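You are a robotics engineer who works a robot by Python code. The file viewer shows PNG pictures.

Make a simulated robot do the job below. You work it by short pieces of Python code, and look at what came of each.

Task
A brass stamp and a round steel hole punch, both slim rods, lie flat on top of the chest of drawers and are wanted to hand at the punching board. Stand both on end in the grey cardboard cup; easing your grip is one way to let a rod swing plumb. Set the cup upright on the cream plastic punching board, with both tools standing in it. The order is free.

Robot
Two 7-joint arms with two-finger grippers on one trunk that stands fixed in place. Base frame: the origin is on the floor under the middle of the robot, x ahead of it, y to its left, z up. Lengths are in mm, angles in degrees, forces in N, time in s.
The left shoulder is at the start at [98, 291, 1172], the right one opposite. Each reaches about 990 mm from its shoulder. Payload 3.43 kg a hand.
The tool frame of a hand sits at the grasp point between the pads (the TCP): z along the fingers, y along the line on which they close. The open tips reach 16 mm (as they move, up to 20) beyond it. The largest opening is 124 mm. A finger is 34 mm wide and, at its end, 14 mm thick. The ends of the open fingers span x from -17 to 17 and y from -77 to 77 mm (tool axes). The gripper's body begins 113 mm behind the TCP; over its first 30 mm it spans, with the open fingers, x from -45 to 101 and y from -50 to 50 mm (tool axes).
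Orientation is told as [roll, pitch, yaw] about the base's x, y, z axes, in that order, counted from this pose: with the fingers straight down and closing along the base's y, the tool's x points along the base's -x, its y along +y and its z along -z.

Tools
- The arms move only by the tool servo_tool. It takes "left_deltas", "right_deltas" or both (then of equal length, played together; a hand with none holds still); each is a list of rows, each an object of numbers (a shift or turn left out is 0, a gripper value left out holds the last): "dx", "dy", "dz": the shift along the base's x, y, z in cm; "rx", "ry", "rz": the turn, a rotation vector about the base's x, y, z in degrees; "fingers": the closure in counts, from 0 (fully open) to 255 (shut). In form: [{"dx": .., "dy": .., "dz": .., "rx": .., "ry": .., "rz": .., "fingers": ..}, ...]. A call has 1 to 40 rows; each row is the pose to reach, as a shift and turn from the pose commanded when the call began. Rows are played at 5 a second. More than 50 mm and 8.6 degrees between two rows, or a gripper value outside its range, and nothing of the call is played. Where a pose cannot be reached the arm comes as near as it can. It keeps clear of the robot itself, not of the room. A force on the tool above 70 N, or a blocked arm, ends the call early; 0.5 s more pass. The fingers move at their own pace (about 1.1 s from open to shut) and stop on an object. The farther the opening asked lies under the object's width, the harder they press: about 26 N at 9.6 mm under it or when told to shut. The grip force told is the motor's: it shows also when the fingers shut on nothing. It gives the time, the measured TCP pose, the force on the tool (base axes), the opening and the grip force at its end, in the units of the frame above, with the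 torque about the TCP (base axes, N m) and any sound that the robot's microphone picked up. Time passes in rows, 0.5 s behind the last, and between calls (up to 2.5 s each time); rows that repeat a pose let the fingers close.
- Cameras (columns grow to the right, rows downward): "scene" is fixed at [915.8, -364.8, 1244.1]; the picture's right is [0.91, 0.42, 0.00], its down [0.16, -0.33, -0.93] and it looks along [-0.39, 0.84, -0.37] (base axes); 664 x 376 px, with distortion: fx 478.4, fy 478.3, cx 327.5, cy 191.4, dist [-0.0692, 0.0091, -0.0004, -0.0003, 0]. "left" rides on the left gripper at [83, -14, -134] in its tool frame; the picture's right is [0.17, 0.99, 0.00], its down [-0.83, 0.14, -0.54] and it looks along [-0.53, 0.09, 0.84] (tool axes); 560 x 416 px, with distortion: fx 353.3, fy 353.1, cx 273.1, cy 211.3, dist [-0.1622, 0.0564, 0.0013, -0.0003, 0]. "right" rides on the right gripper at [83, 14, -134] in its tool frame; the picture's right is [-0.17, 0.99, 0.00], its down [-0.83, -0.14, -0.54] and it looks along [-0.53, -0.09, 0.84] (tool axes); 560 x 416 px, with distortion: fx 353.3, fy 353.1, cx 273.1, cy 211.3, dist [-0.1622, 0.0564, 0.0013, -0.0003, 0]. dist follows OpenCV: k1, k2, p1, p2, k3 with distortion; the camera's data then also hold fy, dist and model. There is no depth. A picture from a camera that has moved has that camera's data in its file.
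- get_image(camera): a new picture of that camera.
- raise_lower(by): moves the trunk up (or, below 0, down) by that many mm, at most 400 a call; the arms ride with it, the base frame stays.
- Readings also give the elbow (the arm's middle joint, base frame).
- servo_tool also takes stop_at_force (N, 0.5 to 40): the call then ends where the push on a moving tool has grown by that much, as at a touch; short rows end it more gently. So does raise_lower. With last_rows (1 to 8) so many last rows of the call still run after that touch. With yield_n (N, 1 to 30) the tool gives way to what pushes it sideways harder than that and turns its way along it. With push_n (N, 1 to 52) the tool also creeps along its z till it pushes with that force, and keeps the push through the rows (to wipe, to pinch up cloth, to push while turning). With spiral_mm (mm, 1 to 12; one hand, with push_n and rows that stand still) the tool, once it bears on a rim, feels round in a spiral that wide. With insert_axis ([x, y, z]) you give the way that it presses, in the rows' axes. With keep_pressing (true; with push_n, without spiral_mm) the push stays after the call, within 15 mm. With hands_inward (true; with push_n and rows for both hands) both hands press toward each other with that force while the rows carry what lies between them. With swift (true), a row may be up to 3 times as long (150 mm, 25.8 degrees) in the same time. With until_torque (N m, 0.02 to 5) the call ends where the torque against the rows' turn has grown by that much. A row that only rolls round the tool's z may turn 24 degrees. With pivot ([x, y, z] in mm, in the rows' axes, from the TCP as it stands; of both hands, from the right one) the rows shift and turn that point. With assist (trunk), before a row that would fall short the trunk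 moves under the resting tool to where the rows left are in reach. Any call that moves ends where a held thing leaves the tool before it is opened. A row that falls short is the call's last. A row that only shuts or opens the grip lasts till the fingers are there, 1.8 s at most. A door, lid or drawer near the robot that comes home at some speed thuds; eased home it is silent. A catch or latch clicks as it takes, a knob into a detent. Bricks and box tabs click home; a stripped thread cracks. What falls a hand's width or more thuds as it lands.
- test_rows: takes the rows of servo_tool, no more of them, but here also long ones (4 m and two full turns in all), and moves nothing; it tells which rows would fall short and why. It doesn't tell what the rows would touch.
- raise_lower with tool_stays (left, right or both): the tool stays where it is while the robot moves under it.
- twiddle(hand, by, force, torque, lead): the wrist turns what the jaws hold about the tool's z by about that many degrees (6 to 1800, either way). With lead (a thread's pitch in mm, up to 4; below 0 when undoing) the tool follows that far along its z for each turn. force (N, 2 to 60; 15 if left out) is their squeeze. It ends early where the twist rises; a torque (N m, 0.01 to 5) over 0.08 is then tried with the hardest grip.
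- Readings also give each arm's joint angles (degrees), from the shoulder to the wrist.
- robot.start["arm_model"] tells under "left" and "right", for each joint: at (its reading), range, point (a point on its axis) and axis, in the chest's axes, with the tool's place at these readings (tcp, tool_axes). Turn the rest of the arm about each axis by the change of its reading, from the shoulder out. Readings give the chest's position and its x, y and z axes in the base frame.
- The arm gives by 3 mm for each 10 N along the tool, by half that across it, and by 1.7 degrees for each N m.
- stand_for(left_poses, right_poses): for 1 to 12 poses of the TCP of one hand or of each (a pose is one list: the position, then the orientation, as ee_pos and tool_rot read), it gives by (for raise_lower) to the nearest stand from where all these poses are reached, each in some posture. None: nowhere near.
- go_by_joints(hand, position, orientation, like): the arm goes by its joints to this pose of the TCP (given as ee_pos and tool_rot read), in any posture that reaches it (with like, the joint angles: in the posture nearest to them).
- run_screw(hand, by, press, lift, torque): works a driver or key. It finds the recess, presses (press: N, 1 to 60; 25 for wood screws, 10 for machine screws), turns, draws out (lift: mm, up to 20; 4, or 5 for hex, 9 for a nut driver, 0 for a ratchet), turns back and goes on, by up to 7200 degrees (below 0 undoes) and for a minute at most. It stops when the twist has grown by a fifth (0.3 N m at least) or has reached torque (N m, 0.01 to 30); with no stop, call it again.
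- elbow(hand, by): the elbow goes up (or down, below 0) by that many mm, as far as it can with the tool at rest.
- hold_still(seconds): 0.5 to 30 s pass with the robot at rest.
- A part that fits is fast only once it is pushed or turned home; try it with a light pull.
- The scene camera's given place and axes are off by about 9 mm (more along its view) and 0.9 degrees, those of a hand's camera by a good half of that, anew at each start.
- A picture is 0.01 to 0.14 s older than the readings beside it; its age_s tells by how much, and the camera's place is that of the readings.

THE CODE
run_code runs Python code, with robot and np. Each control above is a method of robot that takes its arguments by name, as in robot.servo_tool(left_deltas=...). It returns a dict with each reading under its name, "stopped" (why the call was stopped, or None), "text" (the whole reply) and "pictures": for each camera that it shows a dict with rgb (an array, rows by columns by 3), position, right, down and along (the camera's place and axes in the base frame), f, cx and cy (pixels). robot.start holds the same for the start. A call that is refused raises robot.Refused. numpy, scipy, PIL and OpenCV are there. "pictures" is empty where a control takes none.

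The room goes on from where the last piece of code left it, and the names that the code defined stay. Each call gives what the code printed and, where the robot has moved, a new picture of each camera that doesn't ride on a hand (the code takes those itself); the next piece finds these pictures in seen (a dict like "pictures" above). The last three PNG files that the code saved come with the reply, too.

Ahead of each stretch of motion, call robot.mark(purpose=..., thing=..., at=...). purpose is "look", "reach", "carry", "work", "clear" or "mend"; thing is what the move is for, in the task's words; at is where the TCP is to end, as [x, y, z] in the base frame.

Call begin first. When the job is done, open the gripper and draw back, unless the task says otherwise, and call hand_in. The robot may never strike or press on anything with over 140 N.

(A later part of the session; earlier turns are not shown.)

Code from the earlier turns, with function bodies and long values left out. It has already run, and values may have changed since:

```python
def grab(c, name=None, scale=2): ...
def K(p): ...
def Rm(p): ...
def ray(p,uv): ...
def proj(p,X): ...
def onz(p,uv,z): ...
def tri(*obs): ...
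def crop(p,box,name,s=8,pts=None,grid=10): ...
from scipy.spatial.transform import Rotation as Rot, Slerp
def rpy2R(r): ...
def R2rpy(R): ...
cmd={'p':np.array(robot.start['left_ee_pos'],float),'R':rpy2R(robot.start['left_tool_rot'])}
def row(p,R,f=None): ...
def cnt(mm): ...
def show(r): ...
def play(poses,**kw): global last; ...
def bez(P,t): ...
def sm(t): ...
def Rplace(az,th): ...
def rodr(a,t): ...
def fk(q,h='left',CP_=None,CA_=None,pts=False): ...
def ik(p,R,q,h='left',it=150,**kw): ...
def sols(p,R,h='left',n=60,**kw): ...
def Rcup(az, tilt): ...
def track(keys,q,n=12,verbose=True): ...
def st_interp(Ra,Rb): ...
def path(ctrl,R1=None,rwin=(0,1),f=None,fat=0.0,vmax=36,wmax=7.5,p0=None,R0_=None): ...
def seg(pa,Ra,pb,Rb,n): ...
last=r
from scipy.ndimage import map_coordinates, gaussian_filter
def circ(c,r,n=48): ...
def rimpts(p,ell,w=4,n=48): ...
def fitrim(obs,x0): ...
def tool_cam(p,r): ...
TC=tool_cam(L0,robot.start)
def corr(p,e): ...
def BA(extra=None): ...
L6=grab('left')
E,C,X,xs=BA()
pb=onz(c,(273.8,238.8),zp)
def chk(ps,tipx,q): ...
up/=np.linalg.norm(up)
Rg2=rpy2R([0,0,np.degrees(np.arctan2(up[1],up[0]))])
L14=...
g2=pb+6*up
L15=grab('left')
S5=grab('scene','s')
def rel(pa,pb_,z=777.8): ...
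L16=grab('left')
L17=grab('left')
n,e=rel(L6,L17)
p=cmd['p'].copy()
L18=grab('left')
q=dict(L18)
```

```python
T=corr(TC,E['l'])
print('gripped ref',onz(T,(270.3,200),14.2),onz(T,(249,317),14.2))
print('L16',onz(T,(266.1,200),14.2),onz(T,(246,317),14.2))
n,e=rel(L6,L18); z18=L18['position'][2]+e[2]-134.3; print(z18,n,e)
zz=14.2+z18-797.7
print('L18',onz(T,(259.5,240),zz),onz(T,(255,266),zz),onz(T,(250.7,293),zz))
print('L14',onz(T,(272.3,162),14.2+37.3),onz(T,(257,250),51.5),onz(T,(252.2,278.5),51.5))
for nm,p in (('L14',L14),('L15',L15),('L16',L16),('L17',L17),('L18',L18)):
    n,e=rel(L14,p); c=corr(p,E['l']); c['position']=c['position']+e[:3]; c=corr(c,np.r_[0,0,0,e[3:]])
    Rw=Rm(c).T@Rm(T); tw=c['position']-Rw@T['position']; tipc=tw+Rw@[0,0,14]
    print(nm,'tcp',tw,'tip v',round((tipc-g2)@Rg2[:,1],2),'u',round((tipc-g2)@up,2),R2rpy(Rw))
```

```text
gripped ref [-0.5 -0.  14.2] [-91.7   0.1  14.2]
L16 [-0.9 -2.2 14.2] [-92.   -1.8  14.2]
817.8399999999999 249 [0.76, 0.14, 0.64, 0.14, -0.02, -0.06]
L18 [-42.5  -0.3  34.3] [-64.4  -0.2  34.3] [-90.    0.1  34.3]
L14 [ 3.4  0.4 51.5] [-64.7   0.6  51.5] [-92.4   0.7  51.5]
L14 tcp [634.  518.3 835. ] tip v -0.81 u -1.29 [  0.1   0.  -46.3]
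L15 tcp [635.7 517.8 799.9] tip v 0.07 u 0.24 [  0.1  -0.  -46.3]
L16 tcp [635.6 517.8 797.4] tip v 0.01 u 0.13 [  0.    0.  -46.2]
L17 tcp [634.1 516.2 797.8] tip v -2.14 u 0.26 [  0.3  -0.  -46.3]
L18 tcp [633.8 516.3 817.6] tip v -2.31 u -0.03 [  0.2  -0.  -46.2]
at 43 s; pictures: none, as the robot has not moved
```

```python
v2=Rg2[:,1]
def edge_pts(p,rows,c0):
    im=gaussian_filter(p['rgb'].astype(float),(0.7,0.7,0)); out=[]
    for y in rows:
        x0=int(c0(y)); s=(im[y,x0-8:x0+9,2]/im[y,x0-8:x0+9].sum(1)); d=np.diff(s); i=d.argmax(); out.append((x0-8+i+0.5,y))
    return out
for nm,p,f in (('L14',L14,lambda y:105+y*0.02+y*y*0.00025),('L18',L18,lambda y:93+y*0.035+y*y*0.00024),('L6',L6,lambda y:124+y*0.025+y*y*0.00017)):
    c=corr(p,E['l']); W=np.array([onz(c,q,777.0) for q in edge_pts(p,range(30,260,25),f)])
    print(nm,[(round((w-pb)@up),round((w-pb)@v2,1)) for w in W])
print('board corner',(X['b1']-pb)@up,(X['b1']-pb)@v2)
crop(L14,(95,180,175,290),'a',8)
crop(S5,(335,215,415,295),'b',10)
```

```text
L14 [(-60, np.float64(-100.1)), (-47, np.float64(-99.0)), (-33, np.float64(-97.9)), (-19, np.float64(-97.5)), (-3, np.float64(-97.2)), (14, np.float64(-97.6)), (31, np.float64(-96.9)), (51, np.float64(-96.9)), (72, np.float64(-96.4)), (96, np.float64(-96.1))]
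L18 [(-61, np.float64(-100.1)), (-49, np.float64(-99.8)), (-36, np.float64(-98.5)), (-23, np.float64(-97.8)), (-9, np.float64(-98.8)), (6, np.float64(-98.3)), (23, np.float64(-97.9)), (40, np.float64(-97.6)), (60, np.float64(-97.4)), (81, np.float64(-96.7))]
L6 [(-122, np.float64(-100.6)), (-109, np.float64(-100.4)), (-95, np.float64(-99.0)), (-80, np.float64(-99.5)), (-64, np.float64(-99.5)), (-48, np.float64(-99.0)), (-29, np.float64(-98.6)), (-10, np.float64(-98.3)), (12, np.float64(-98.1)), (36, np.float64(-97.3))]
board corner 158.5987817251584 -75.30064883497452
at 43 s; pictures: a.png, b.png
```

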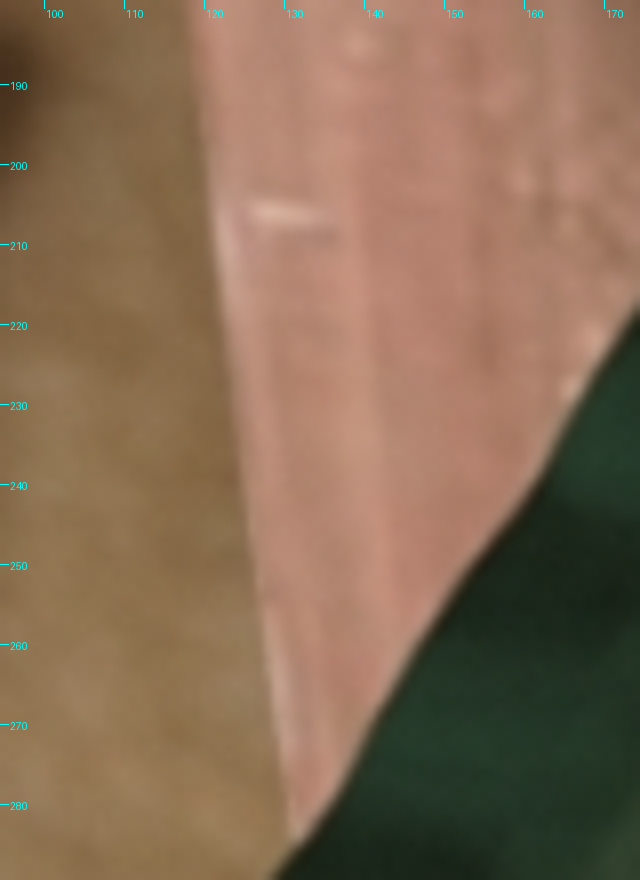

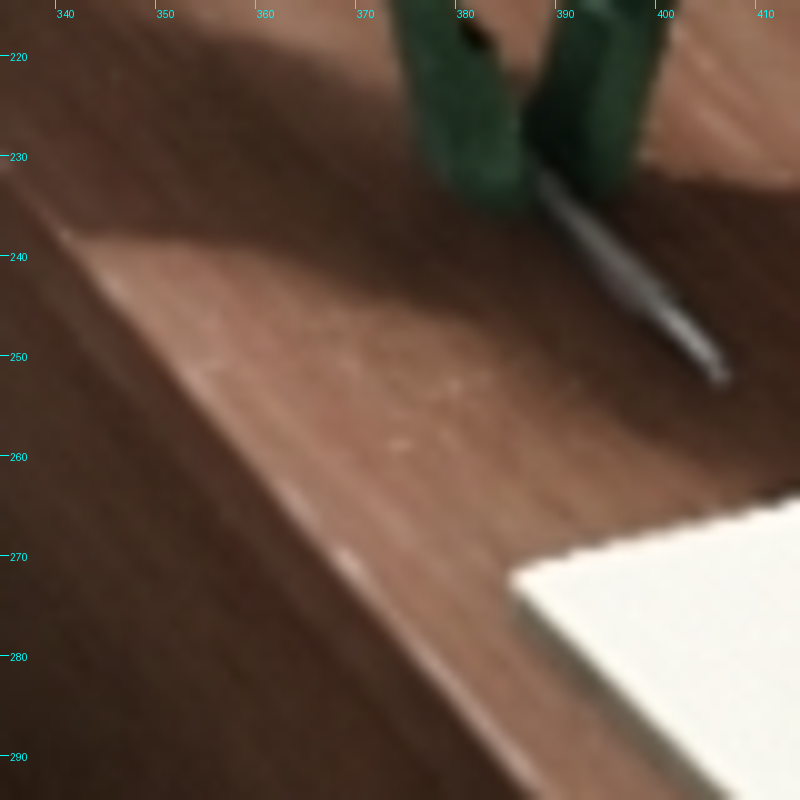

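```python
def UV(a,b,z): w=pb+a*up+b*v2; return np.array([w[0],w[1],z])
azE=37; uE=np.array([np.cos(np.radians(azE)),np.sin(np.radians(azE)),0]); RE=rpy2R([0,0,azE])
pin=UV(47,-2.4,797.3); pend=UV(75,-96.8+19.8,797.3); gE=pend-42*uE-[0,0,3.7]
print(pin,pend,gE)
def st_interp(Ra,Rb,turn=0):
    ax=np.cross(Ra[:,2],Rb[:,2]); s=np.linalg.norm(ax); ang=np.arctan2(s,Ra[:,2]@Rb[:,2]); sw=ax/s*ang if s>1e-9 else np.zeros(3)
    M=(Rot.from_rotvec(sw).as_matrix()@Ra).T@Rb; tw=np.arctan2(M[1,0],M[0,0])
    if TURN[0]>0 and tw<0: tw+=2*np.pi
    return (lambda a: Rot.from_rotvec(sw*a).as_matrix()@Ra@Rot.from_rotvec([0,0,tw*a]).as_matrix()), np.degrees(np.hypot(ang,tw))
TURN=[1]
for az in (10,20,30):
    Rp2=Rplace(az,78)
    ps=[(pin,Rg2),(pend,RE),(gE,RE),(gE+[0,0,30],RE)]+seg(gE+[0,0,30],RE,[795,358,970],Rp2,14)+[([795,358,888],Rp2)]
    print(az,robot.test_rows(left_deltas=[row(*q) for q in ps])['text'])
    if az==20: track([(str(i),*q) for i,q in enumerate(ps)],np.array(last['left_joint angles']),n=4)
TURN=[0]
```

```text
[662.2 486.7 797.3] [627.8 414.8 797.3] [594.2 389.5 793.6]
10 every row is in reach
20 every row is in reach
  0        [ 132.3   43.2 -117.1   67.6  -71.7   13.4   69. ] elbow [ 396.1  534.3 1196.8] err 0 margin 11 step 2
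  1        [ 125.6   45.8 -101.2   82.   -79.7    2.2  163.3] elbow [ 388.   545.3 1170.3] err 0 margin 4 step 24
  2        [ 124.7   47.9 -100.1   92.2  -80.1   -0.3  171.2] elbow [ 378.2  556.  1166.5] err 0 margin 1 step 3
  3        [127.6  48.3 -99.1  93.4 -83.1   1.6 172. ] elbow [ 376.5  557.7 1181. ] err 0 margin 0 step 1
  4        [129.3  48.7 -99.9  96.8 -81.3  -2.8 160.9] elbow [ 374.4  559.5 1188.7] err 0 margin 1 step 3
  5        [ 130.9   48.8 -100.9   99.8  -79.6   -7.5  149.5] elbow [ 373.3  560.1 1195.7] err 0 margin 3 step 3
  6        [ 132.3   48.6 -102.1  102.4  -78.   -12.4  137.9] elbow [ 373.2  559.5 1202. ] err 0 margin 5 step 3
  7        [ 133.6   48.3 -103.5  104.7  -76.5  -17.5  126.1] elbow [ 374.1  557.8 1207.9] err 0 margin 6 step 3
  8        [ 134.8   47.6 -105.1  106.5  -75.   -22.8  114. ] elbow [ 376.1  554.9 1213.2] err 0 margin 8 step 3
  9        [ 135.9   46.8 -107.   108.   -73.5  -28.3  101.8] elbow [ 379.1  550.9 1218.2] err 0 margin 9 step 3
  10       [ 136.9   45.7 -109.   109.   -71.9  -33.8   89.4] elbow [ 383.1  545.6 1222.8] err 0 margin 11 step 3
  11       [ 137.7   44.4 -111.4  109.6  -70.2  -39.5   76.9] elbow [ 387.9  539.1 1227.3] err 0 margin 12 step 3
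  12       [ 138.6   42.8 -114.1  109.8  -68.2  -45.1   64.1] elbow [ 393.5  531.2 1231.9] err 0 margin 14 step 3
  13       [ 139.5   40.9 -117.3  109.5  -65.7  -50.6   51.1] elbow [ 399.8  521.9 1237. ] err 0 margin 16 step 4
  14       [ 140.7   38.5 -121.3  108.7  -62.8  -55.9   38.3] elbow [ 407.2  509.7 1243.6] err 0 margin 19 step 4
  15       [ 142.2   35.4 -126.3  107.5  -59.5  -60.6   26.1] elbow [ 415.9  493.4 1252.6] err 0 margin 21 step 3
  16       [ 143.9   31.2 -132.3  105.6  -56.6  -64.6   15.6] elbow [ 426.5  470.2 1263.9] err 0 margin 15 step 3
  17       [ 145.1   25.8 -138.4  103.   -55.8  -67.8    7.4] elbow [ 438.5  439.8 1273.5] err 0 margin 9 step 2
  18       [ 136.9   21.5 -144.    96.8  -47.6  -71.5    7.8] elbow [ 459.1  415.  1223.9] err 0 margin 3 step 2
30 every row is in reach
at 43 s; pictures: scene
```

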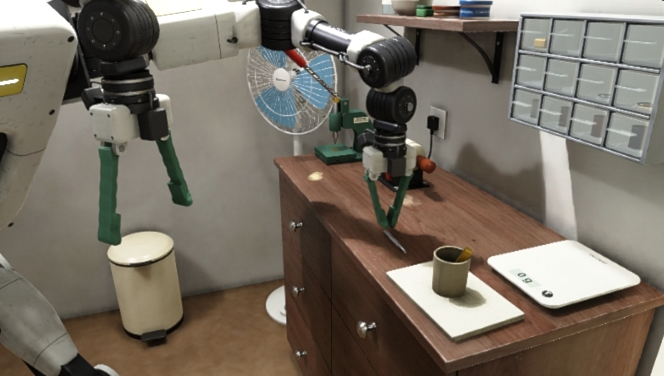

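```python
azE=34; uE=np.array([np.cos(np.radians(azE)),np.sin(np.radians(azE)),0]); RE=rpy2R([0,0,azE])
pin=UV(47,-2.5,797.4); pend=UV(40,-97.4+19.2,797.4)
robot.mark(purpose='mend',thing='steel hole punch',at=pin.tolist())
cmd['p']=np.array([633.9,516.3,817.7])
p0=cmd['p'].copy(); top=pin+[0,0,18]
ps=[(p0+(top-p0)*t,Rg2,cnt(17)) for t in (0.2,0.6,0.92)]+[(pin+[0,0,d],Rg2,None) for d in (11,4,1,0)]
r=play(ps)
def true_pose(p,ref=None):
    n,e=rel(L14 if ref is None else ref,p); c=corr(p,E['l']); c['position']=c['position']+e[:3]; c=corr(c,np.r_[0,0,0,e[3:]])
    Rw=Rm(c).T@Rm(T); return c['position']-Rw@T['position'],R2rpy(Rw),n
def bright(p): q=dict(p); q['rgb']=(255*(p['rgb']/255.)**0.55).astype(np.uint8); return q
L19=grab('left'); print(true_pose(L19))
crop(bright(L19),(220,95,330,285),'a',6,pts=proj(T,[[x,0,14.2] for x in (47,30,0,-25,-51)]))
```

```text
t 44.7 stopped None
  left_ee_pos [661.9, 487.8, 798.2]
  left_tool_rot [0.2, 0.0, -46.3]
  left_force [-0.8, -0.3, 0.1]
  left_torque [-0.04, -0.01, -0.05]
  left_opening 16.7
  left_gripper_force 0.3
  left_joint angles [131.9, 43.7, -116.3, 67.9, -72.1, 12.7, 68.7]
  left_elbow [396.9, 534.9, 1196.1]
  > left joints allow a turn about the tool's z of: [250.0, -110.0]
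(array([662.1, 486.5, 797.6]), array([  0.1,   0.1, -46.2]), 201)
at 45 s; pictures: scene, left.png, a.png
```

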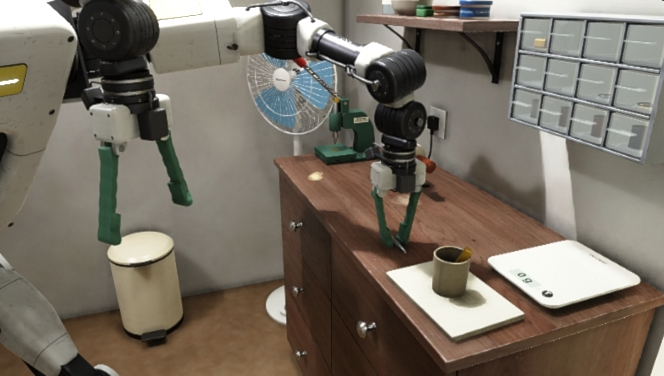

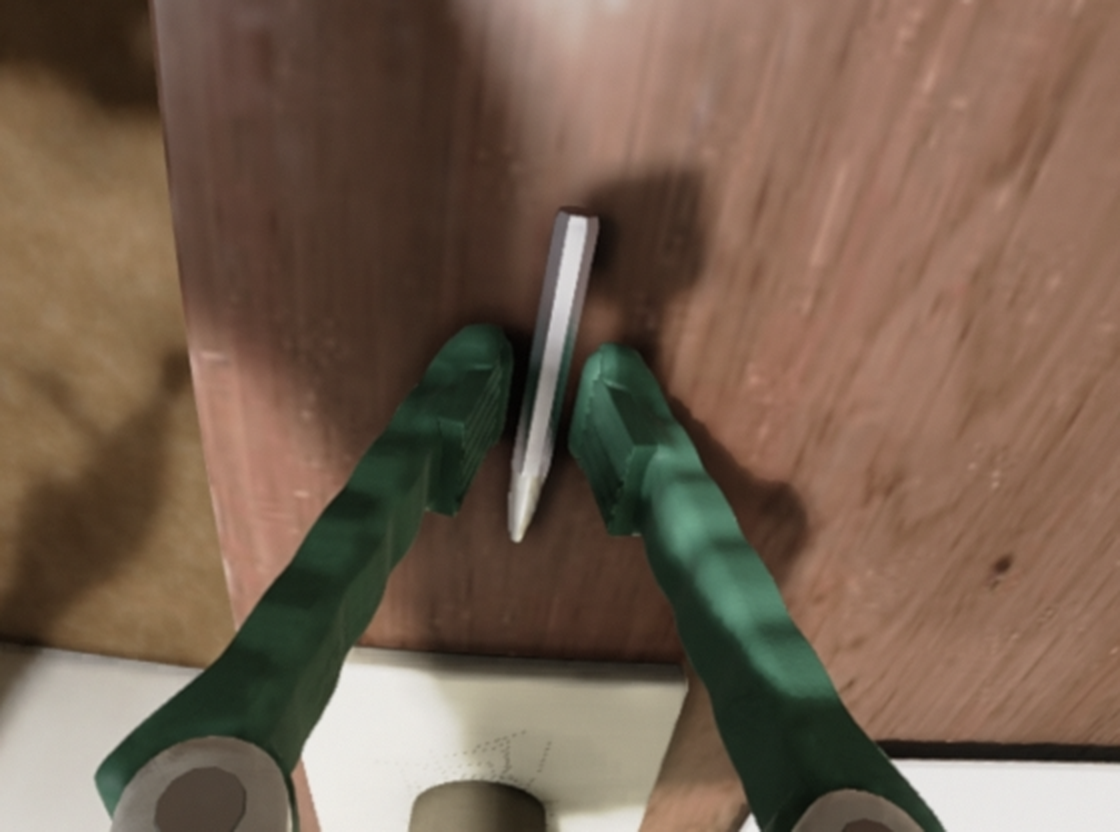

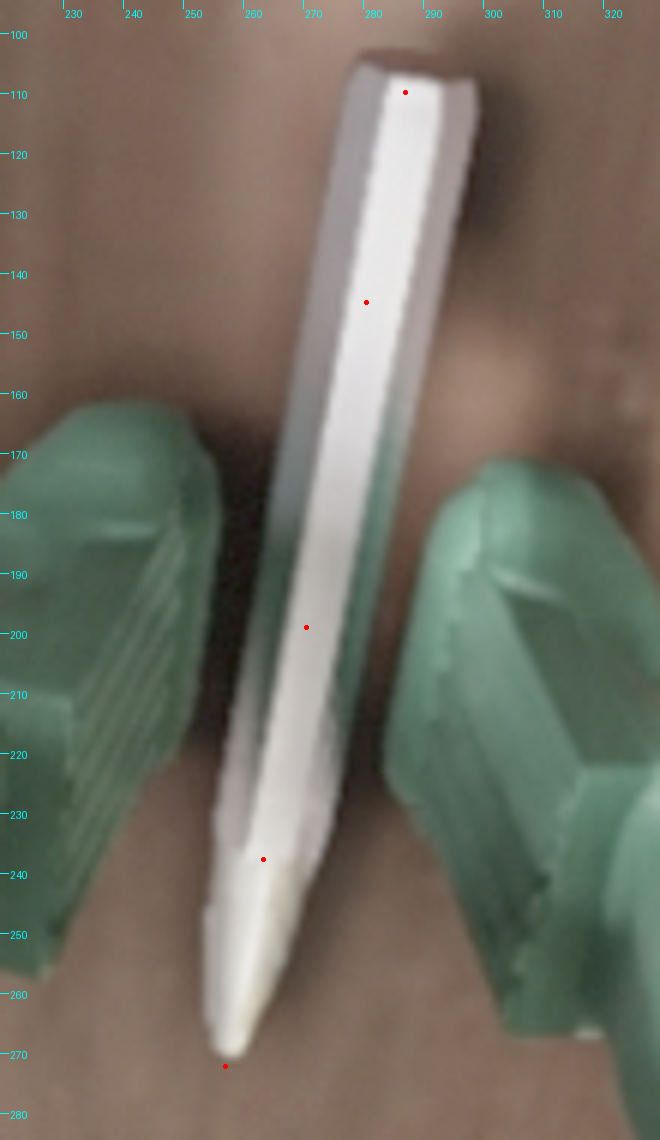

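```python
r=play([(cmd['p'],Rg2,cnt(5.5))])
L20=grab('left'); print(true_pose(L20))
crop(bright(L20),(220,95,330,285),'a',6,pts=proj(T,[[x,0,14.2] for x in (49,30,0,-25,-49)]))
```

```text
t 45.7 stopped None
  left_ee_pos [662.3, 486.5, 798.5]
  left_tool_rot [0.3, 0.0, -46.3]
  left_force [0.2, 1.0, 3.5]
  left_torque [0.02, -0.03, -0.03]
  left_opening 8.5
  left_gripper_force 16.1
  left_joint angles [132.0, 43.7, -116.3, 67.8, -72.2, 12.6, 68.6]
  left_elbow [396.9, 534.9, 1196.1]
  > left joints allow a turn about the tool's z of: [250.0, -110.0]
(array([662.7, 487. , 798.4]), array([  0.2,   0.1, -46.3]), 206)
at 46 s; pictures: scene, left.png, a.png
```

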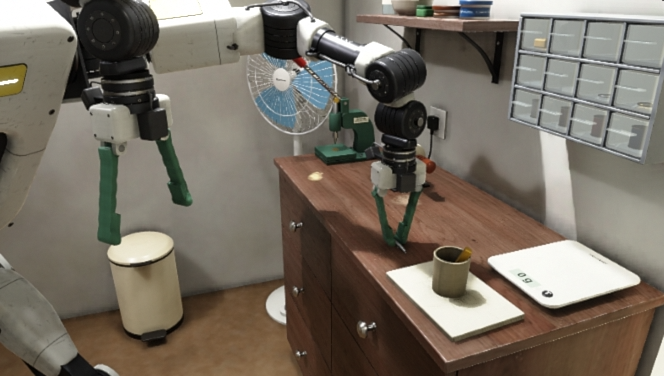

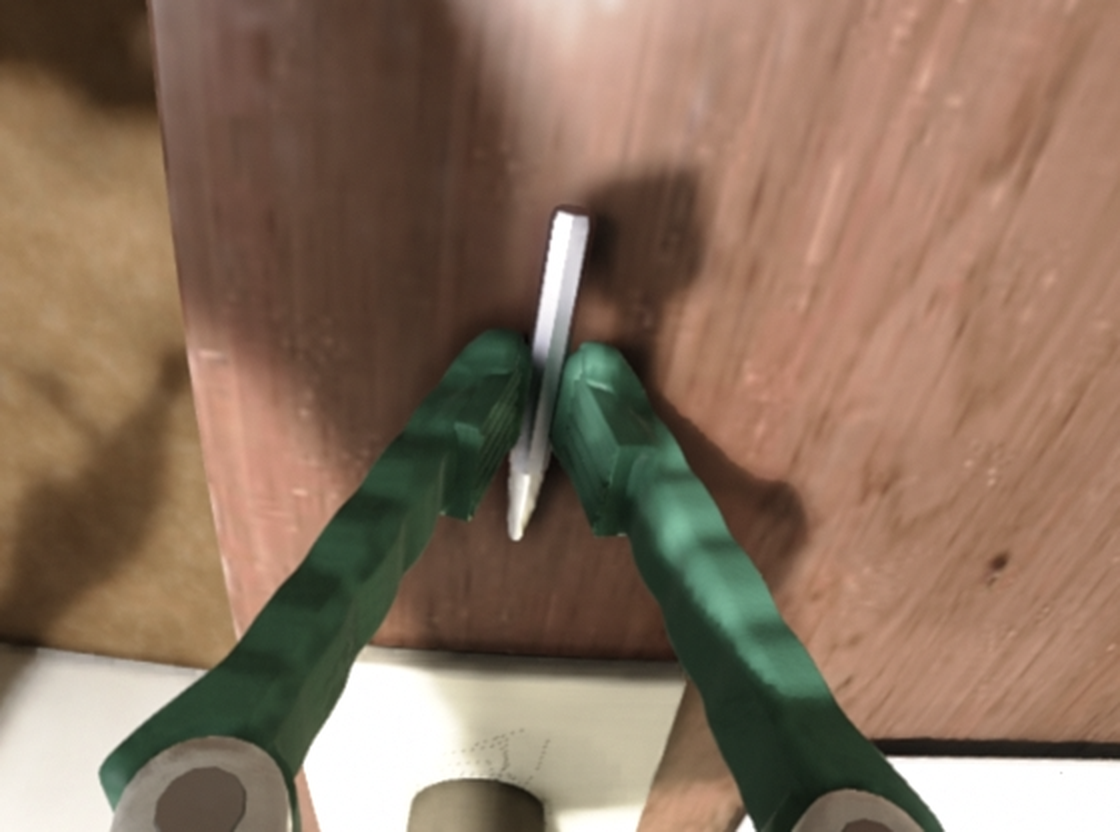

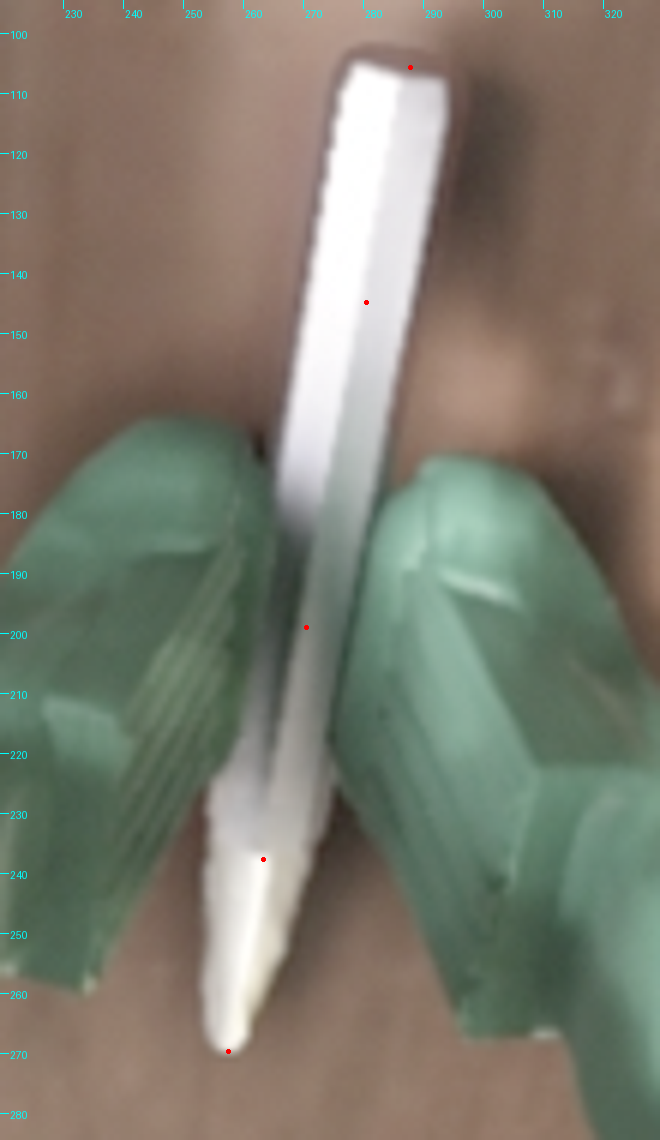

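```python
pend=UV(40,-97.4+21.3,797.5)
robot.mark(purpose='mend',thing='steel hole punch',at=pend.tolist())
ps=path([pend],RE,vmax=14,wmax=7)
t=robot.test_rows(left_deltas=[row(*q) for q in ps])['text']; print(len(ps),t)
if t.startswith('every'):
    r=play(ps)
    L21=grab('left')
    S6=grab('scene','s'); crop(S6,(320,195,410,275),'s',9)
```

```text
15 every row is in reach
t 49.2 stopped None
  left_ee_pos [603.4, 440.9, 798.3]
  left_tool_rot [-0.1, 0.1, 34.0]
  left_force [0.7, 0.7, 1.8]
  left_torque [-0.05, 0.07, 0.02]
  left_opening 8.1
  left_gripper_force 14.7
  left_joint angles [130.4, 50.5, -108.9, 87.9, -75.7, 4.2, 161.2]
  left_elbow [363.3, 570.3, 1191.9]
  > left joints allow a turn about the tool's z of: [340.0, -10.0]
at 49 s; pictures: scene, left.png, s.png
```

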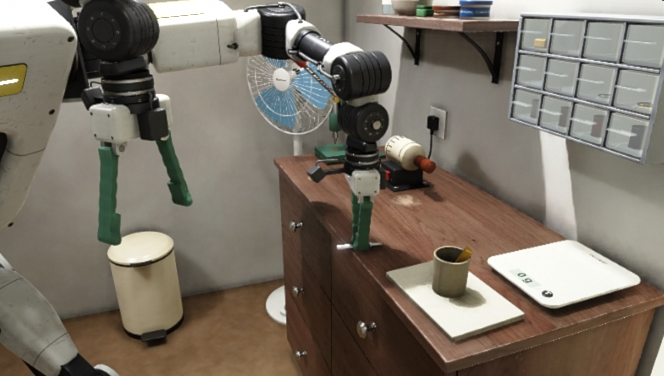

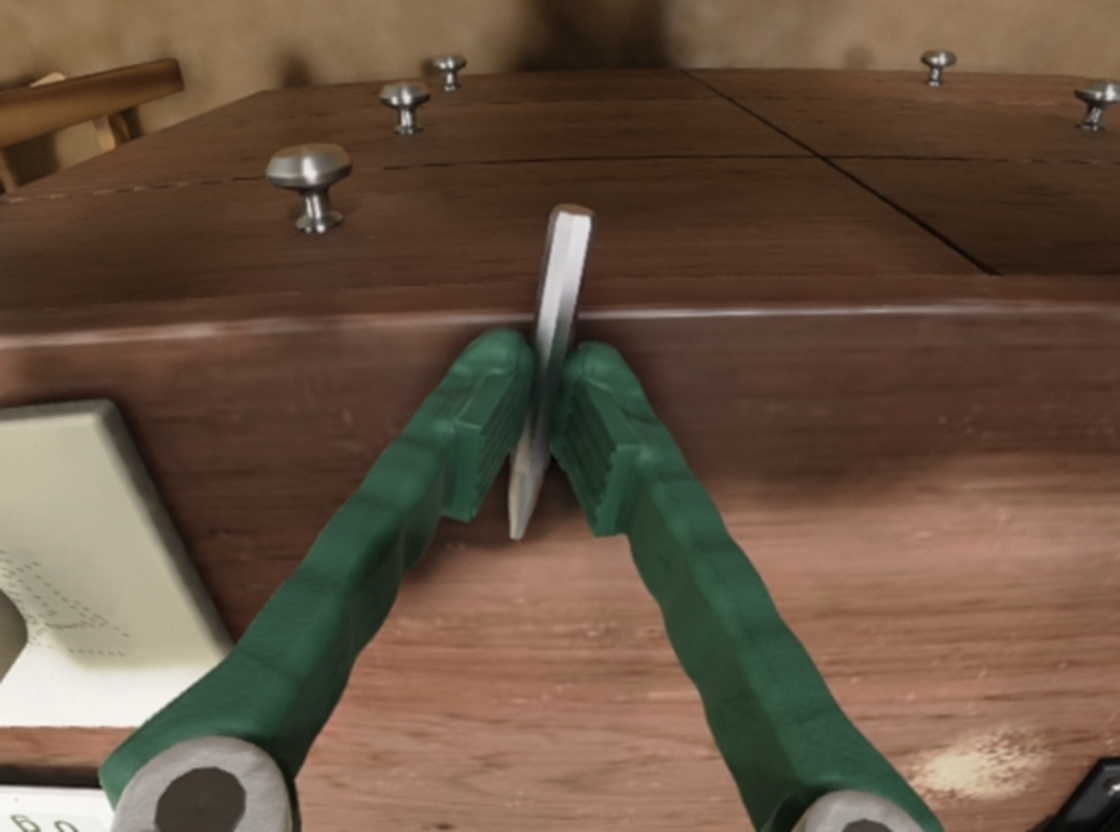

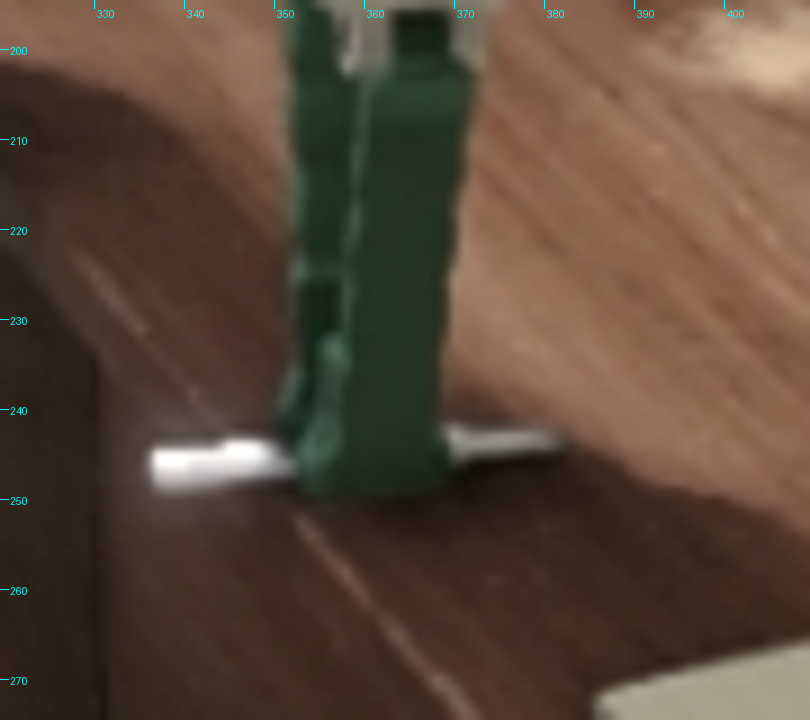

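```python
crop(bright(L21),(200,90,360,280),'a',5,pts=proj(T,[[x,0,14.2] for x in (49,30,0,-25,-49)]))
for uv in [(150,162),(230,158.3),(250,158),(310,156.5),(340,156),(400,155)]: print(uv,onz(T,uv,20.5))
print('butt',onz(T,(286.5,105),14.2),'tip',onz(T,(257.5,269),14.2))
```

```text
(150, 162) [  8.5 -63.3  20.5]
(230, 158.3) [ 16.5 -23.   20.5]
(250, 158) [ 18.2 -13.2  20.5]
(310, 156.5) [23.8 16.  20.5]
(340, 156) [26.5 30.7 20.5]
(400, 155) [32.4 60.9 20.5]
butt [49.2 -0.7 14.2] tip [-48.4  -0.1  14.2]
at 49 s; pictures: a.png
```

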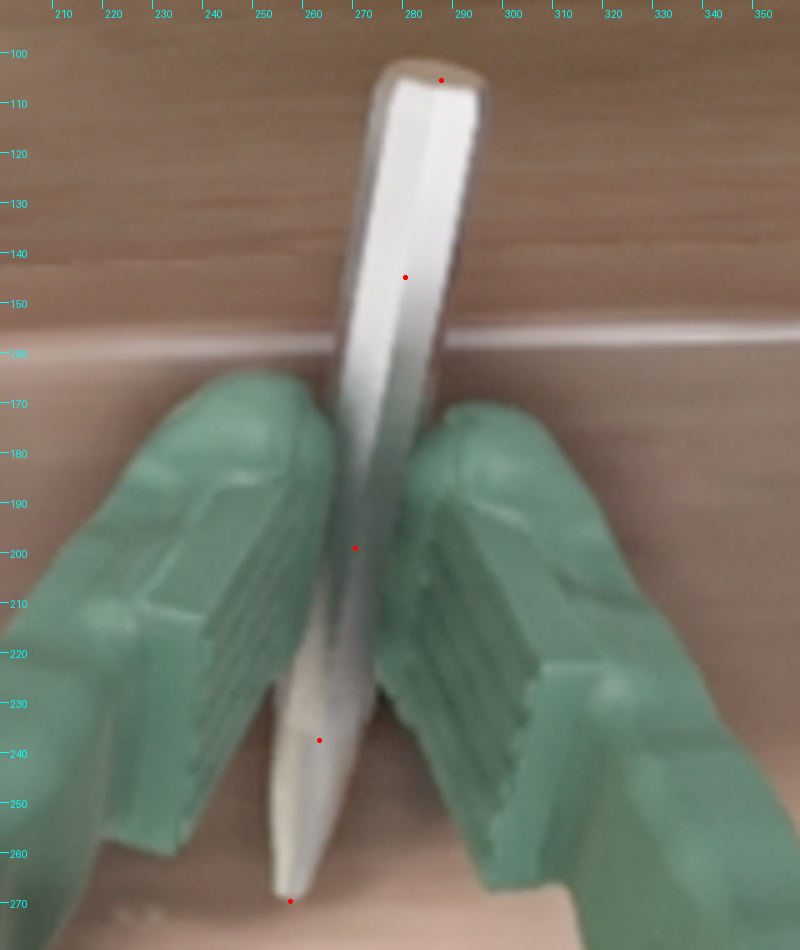

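```python
gE=pend-44*uE; gE[2]=793.5
robot.mark(purpose='reach',thing='steel hole punch',at=gE.tolist())
p=cmd['p'].copy()
r=play([(p,RE,cnt(20)),(p+[0,0,2],RE,None)])
L22=grab('left')
crop(bright(L22),(200,90,360,280),'a',5,pts=proj(T,[[x,0,16] for x in (49,30,0,-25,-49)]))
```

```text
t 50.4 stopped None
  left_ee_pos [602.9, 441.1, 798.2]
  left_tool_rot [0.0, 0.0, 34.0]
  left_force [0.9, -0.3, 0.7]
  left_torque [-0.01, 0.0, 0.01]
  left_opening 19.9
  left_gripper_force 0.0
  left_joint angles [130.4, 50.6, -108.8, 87.8, -75.7, 4.2, 161.2]
  left_elbow [365.9, 570.1, 1187.3]
  > left joints allow a turn about the tool's z of: [340.0, -10.0]
at 50 s; pictures: scene, left.png, a.png
```

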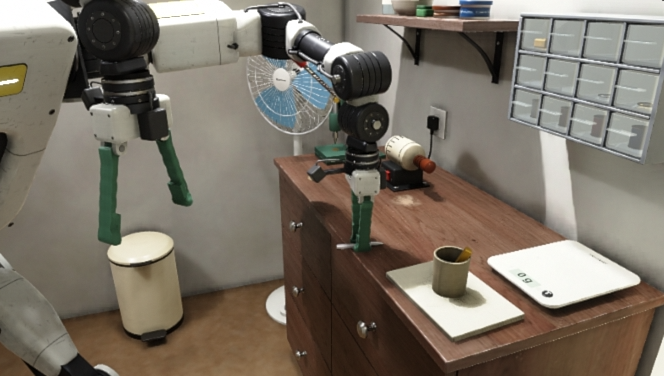

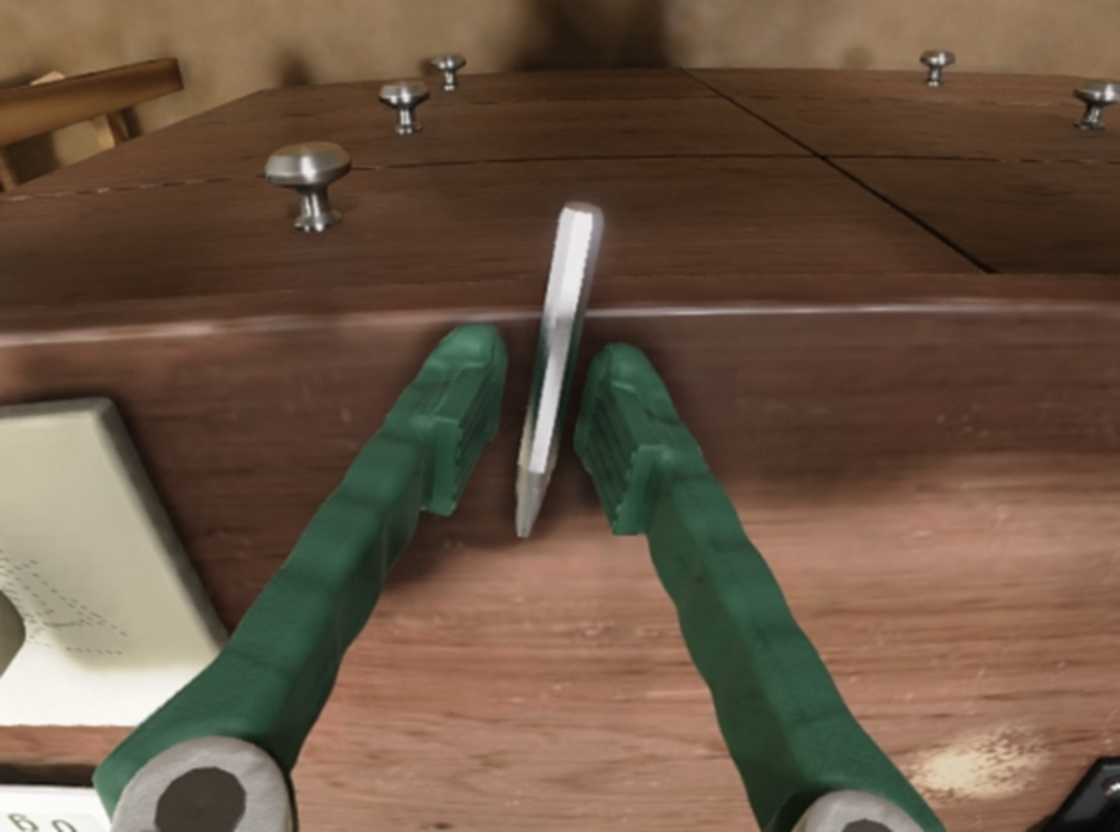

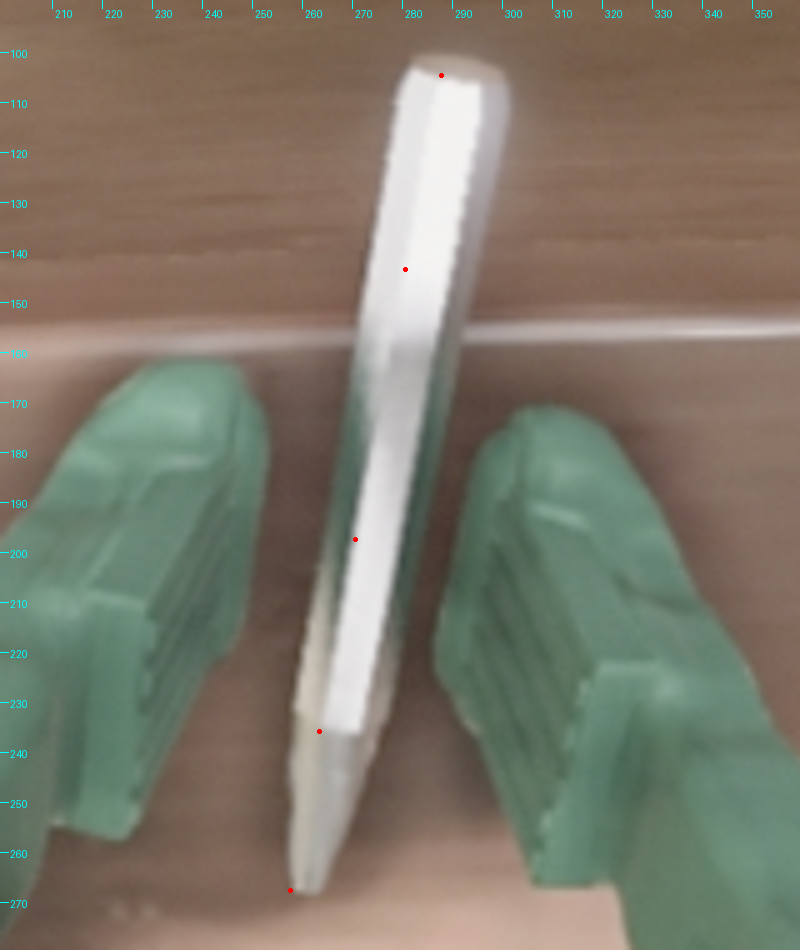

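```python
p0=cmd['p'].copy(); gE=pend-44.5*uE+1.5*RE[:,1]; gE[2]=793.3
top=gE.copy(); top[2]=799.8
ps=[(p0+(top-p0)*t,RE,None) for t in (0.12,0.4,0.72,0.94)]+[(top-[0,0,d],RE,cnt(16)) for d in (0.5,3,5.5,6.5)]
t=robot.test_rows(left_deltas=[row(*q) for q in ps])['text']; print(t)
if t.startswith('every'):
    r=play(ps)
    L23=grab('left')
    crop(bright(L23),(200,150,360,335),'a',5,pts=proj(T,[[x,0,10] for x in (5,-25,-60,-93)]))
    S6=grab('scene','s'); crop(S6,(315,205,395,275),'s',10)
```

```text
every row is in reach
t 52.2 stopped None
  left_ee_pos [567.4, 417.8, 792.7]
  left_tool_rot [0.1, -0.1, 34.0]
  left_force [1.0, 0.1, 0.0]
  left_torque [0.0, -0.01, 0.0]
  left_opening 16.0
  left_gripper_force 0.0
  left_joint angles [131.4, 52.7, -111.2, 98.5, -73.8, 1.7, 169.3]
  left_elbow [353.1, 578.1, 1190.3]
  > left joints allow a turn about the tool's z of: [350.0, 0.0]
at 52 s; pictures: scene, left.png, a.png, s.png
```

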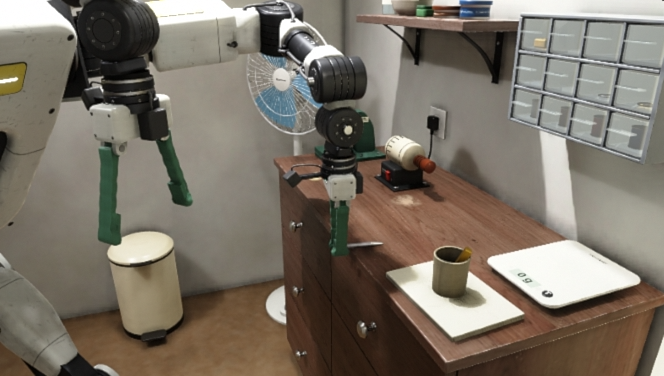

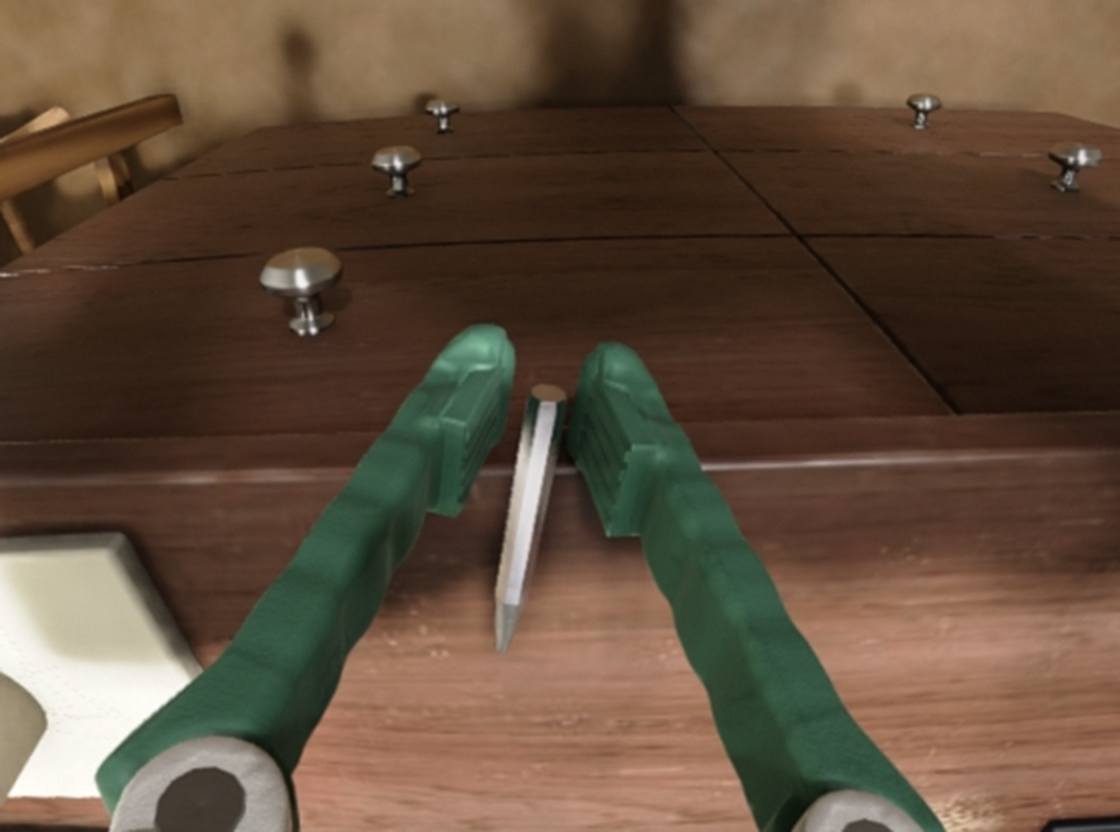

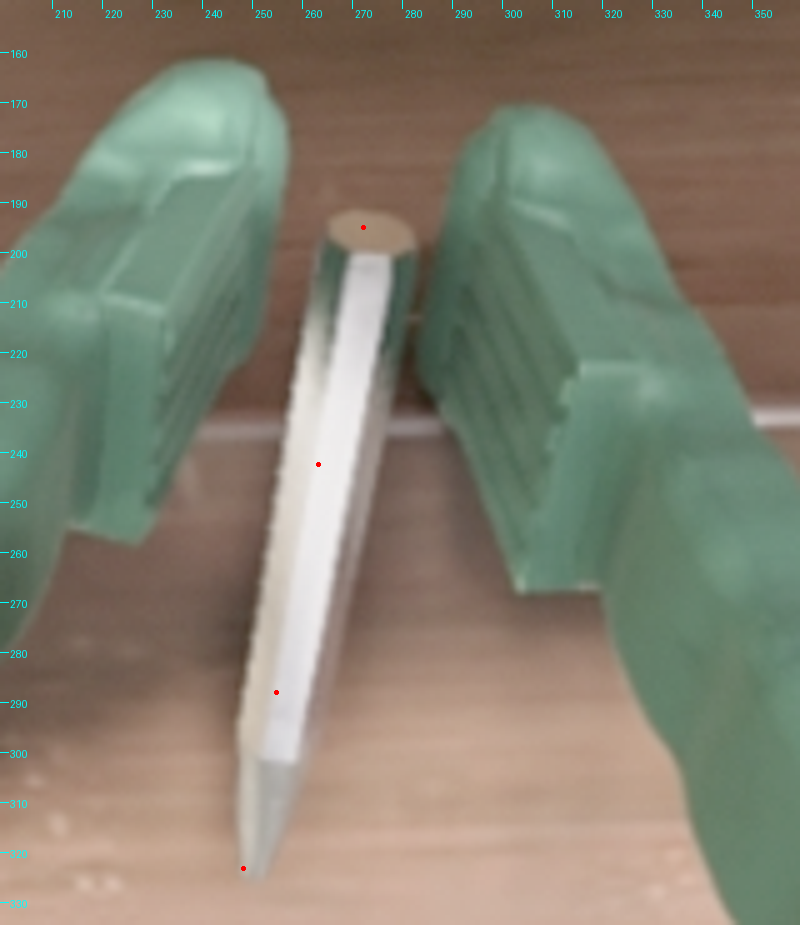

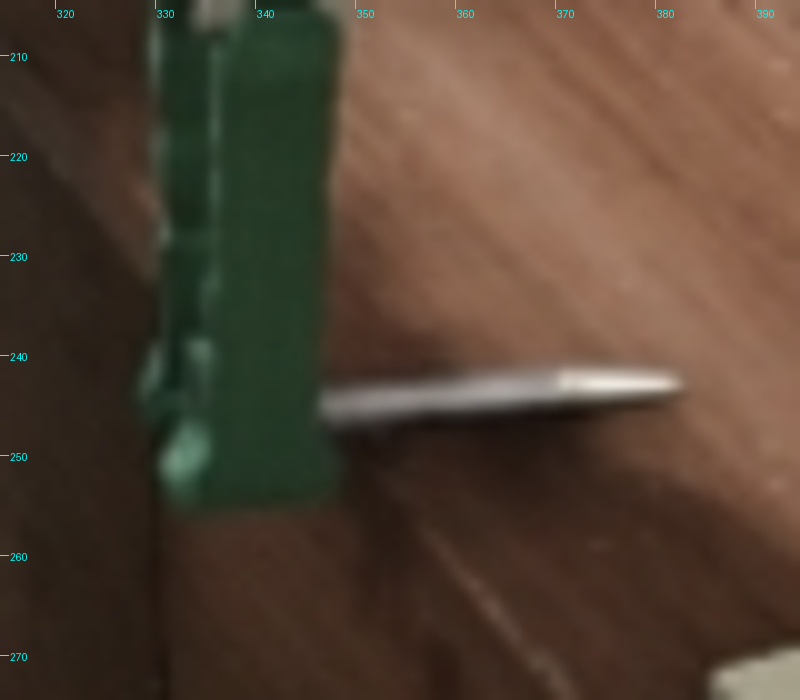

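```python
p=cmd['p']+0.8*RE[:,1]+0.5*uE
r=play([(p,RE,255)]*3)
L24=grab('left')
crop(bright(L24),(200,150,360,335),'a',5,pts=proj(T,[[x,0,10] for x in (5,-25,-60,-93)]))
```

```text
t 53.4 stopped None
  left_ee_pos [564.9, 418.7, 793.7]
  left_tool_rot [0.0, -0.2, 34.0]
  left_force [0.2, -0.4, 0.1]
  left_torque [0.0, -0.04, -0.02]
  left_opening 9.5
  left_gripper_force 26.3
  left_joint angles [131.5, 52.9, -111.2, 98.7, -73.9, 1.6, 169.2]
  left_elbow [352.9, 580.2, 1191.4]
  > left joints allow a turn about the tool's z of: [350.0, 0.0]
at 53 s; pictures: scene, left.png, a.png
```

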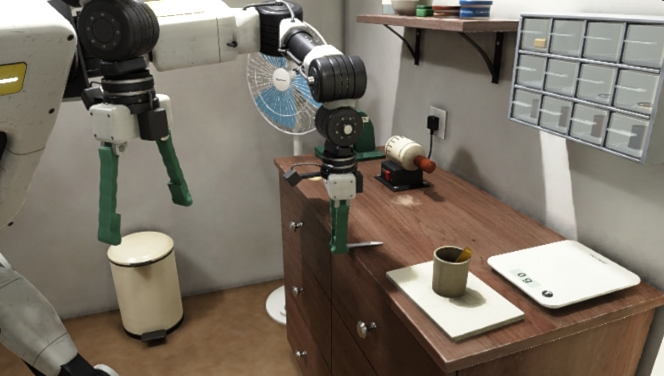

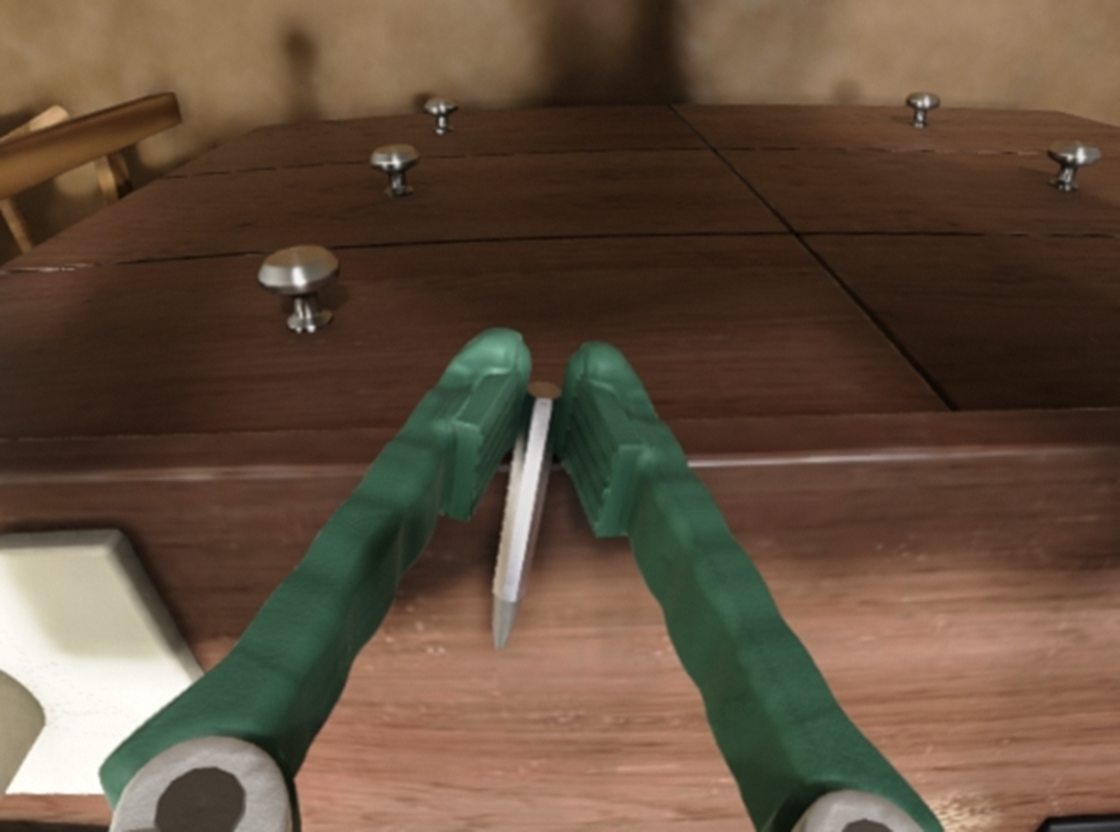

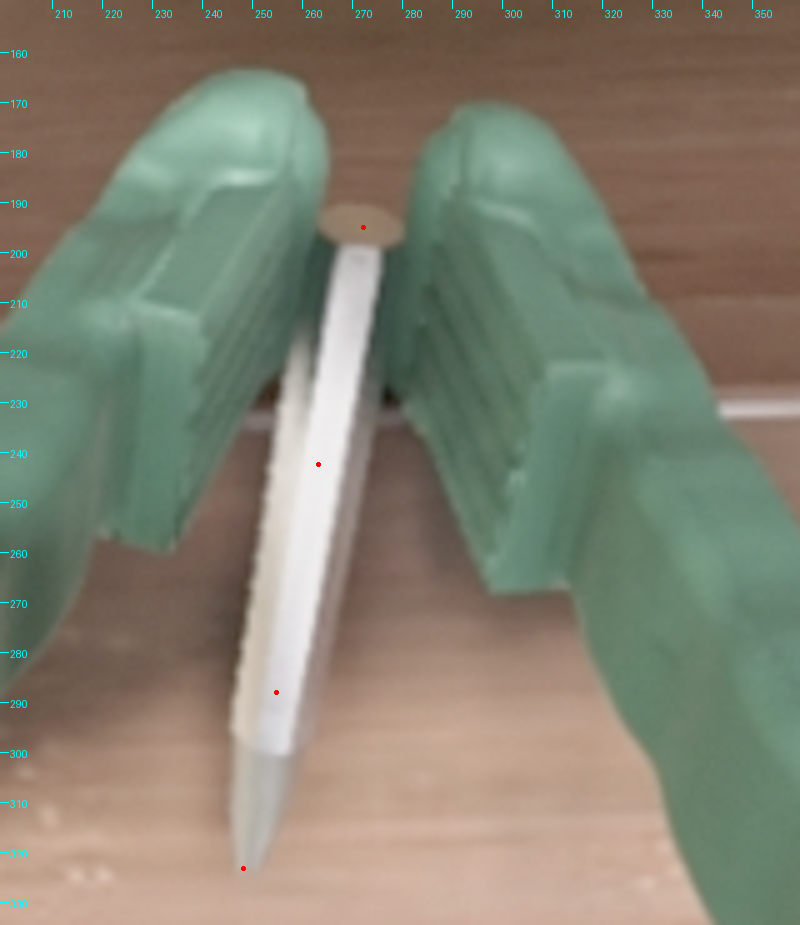

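```python
robot.mark(purpose='carry',thing='steel hole punch',at=[795,358,886])
p=cmd['p'].copy()
ps=path([p+[0,0,17],p+[0,0,19]+10*uE,p+[0,0,24]+36*uE+10*up],rpy2R([0,0,24]),rwin=(0.2,1),vmax=14)
t=robot.test_rows(left_deltas=[row(*q) for q in ps])['text']; print(len(ps),t,[q[0]-p for q in ps])
if t.startswith('every'):
    r=play(ps)
    L25=grab('left')
    crop(bright(L25),(200,150,360,335),'a',5,pts=proj(T,[[x,0,10] for x in (5,-25,-60,-93)]))
```

```text
6 every row is in reach [array([0.2, 0.2, 4.5]), array([ 3.6,  1.9, 13.2]), array([13.6,  6. , 19. ]), array([24.2,  9.4, 21.7]), array([32.5, 11.8, 23.2]), array([36.8, 12.9, 24. ])]
t 55.0 stopped None
  left_ee_pos [602.7, 431.1, 818.0]
  left_tool_rot [-0.2, -0.1, 24.2]
  left_force [0.0, -0.4, -0.9]
  left_torque [0.01, 0.04, 0.02]
  left_opening 9.5
  left_gripper_force 26.0
  left_joint angles [136.7, 49.1, -115.9, 90.5, -73.0, 7.7, 155.0]
  left_elbow [367.8, 562.4, 1216.1]
  > left joints allow a turn about the tool's z of: [330.0, -20.0]
at 55 s; pictures: scene, left.png, a.png
```

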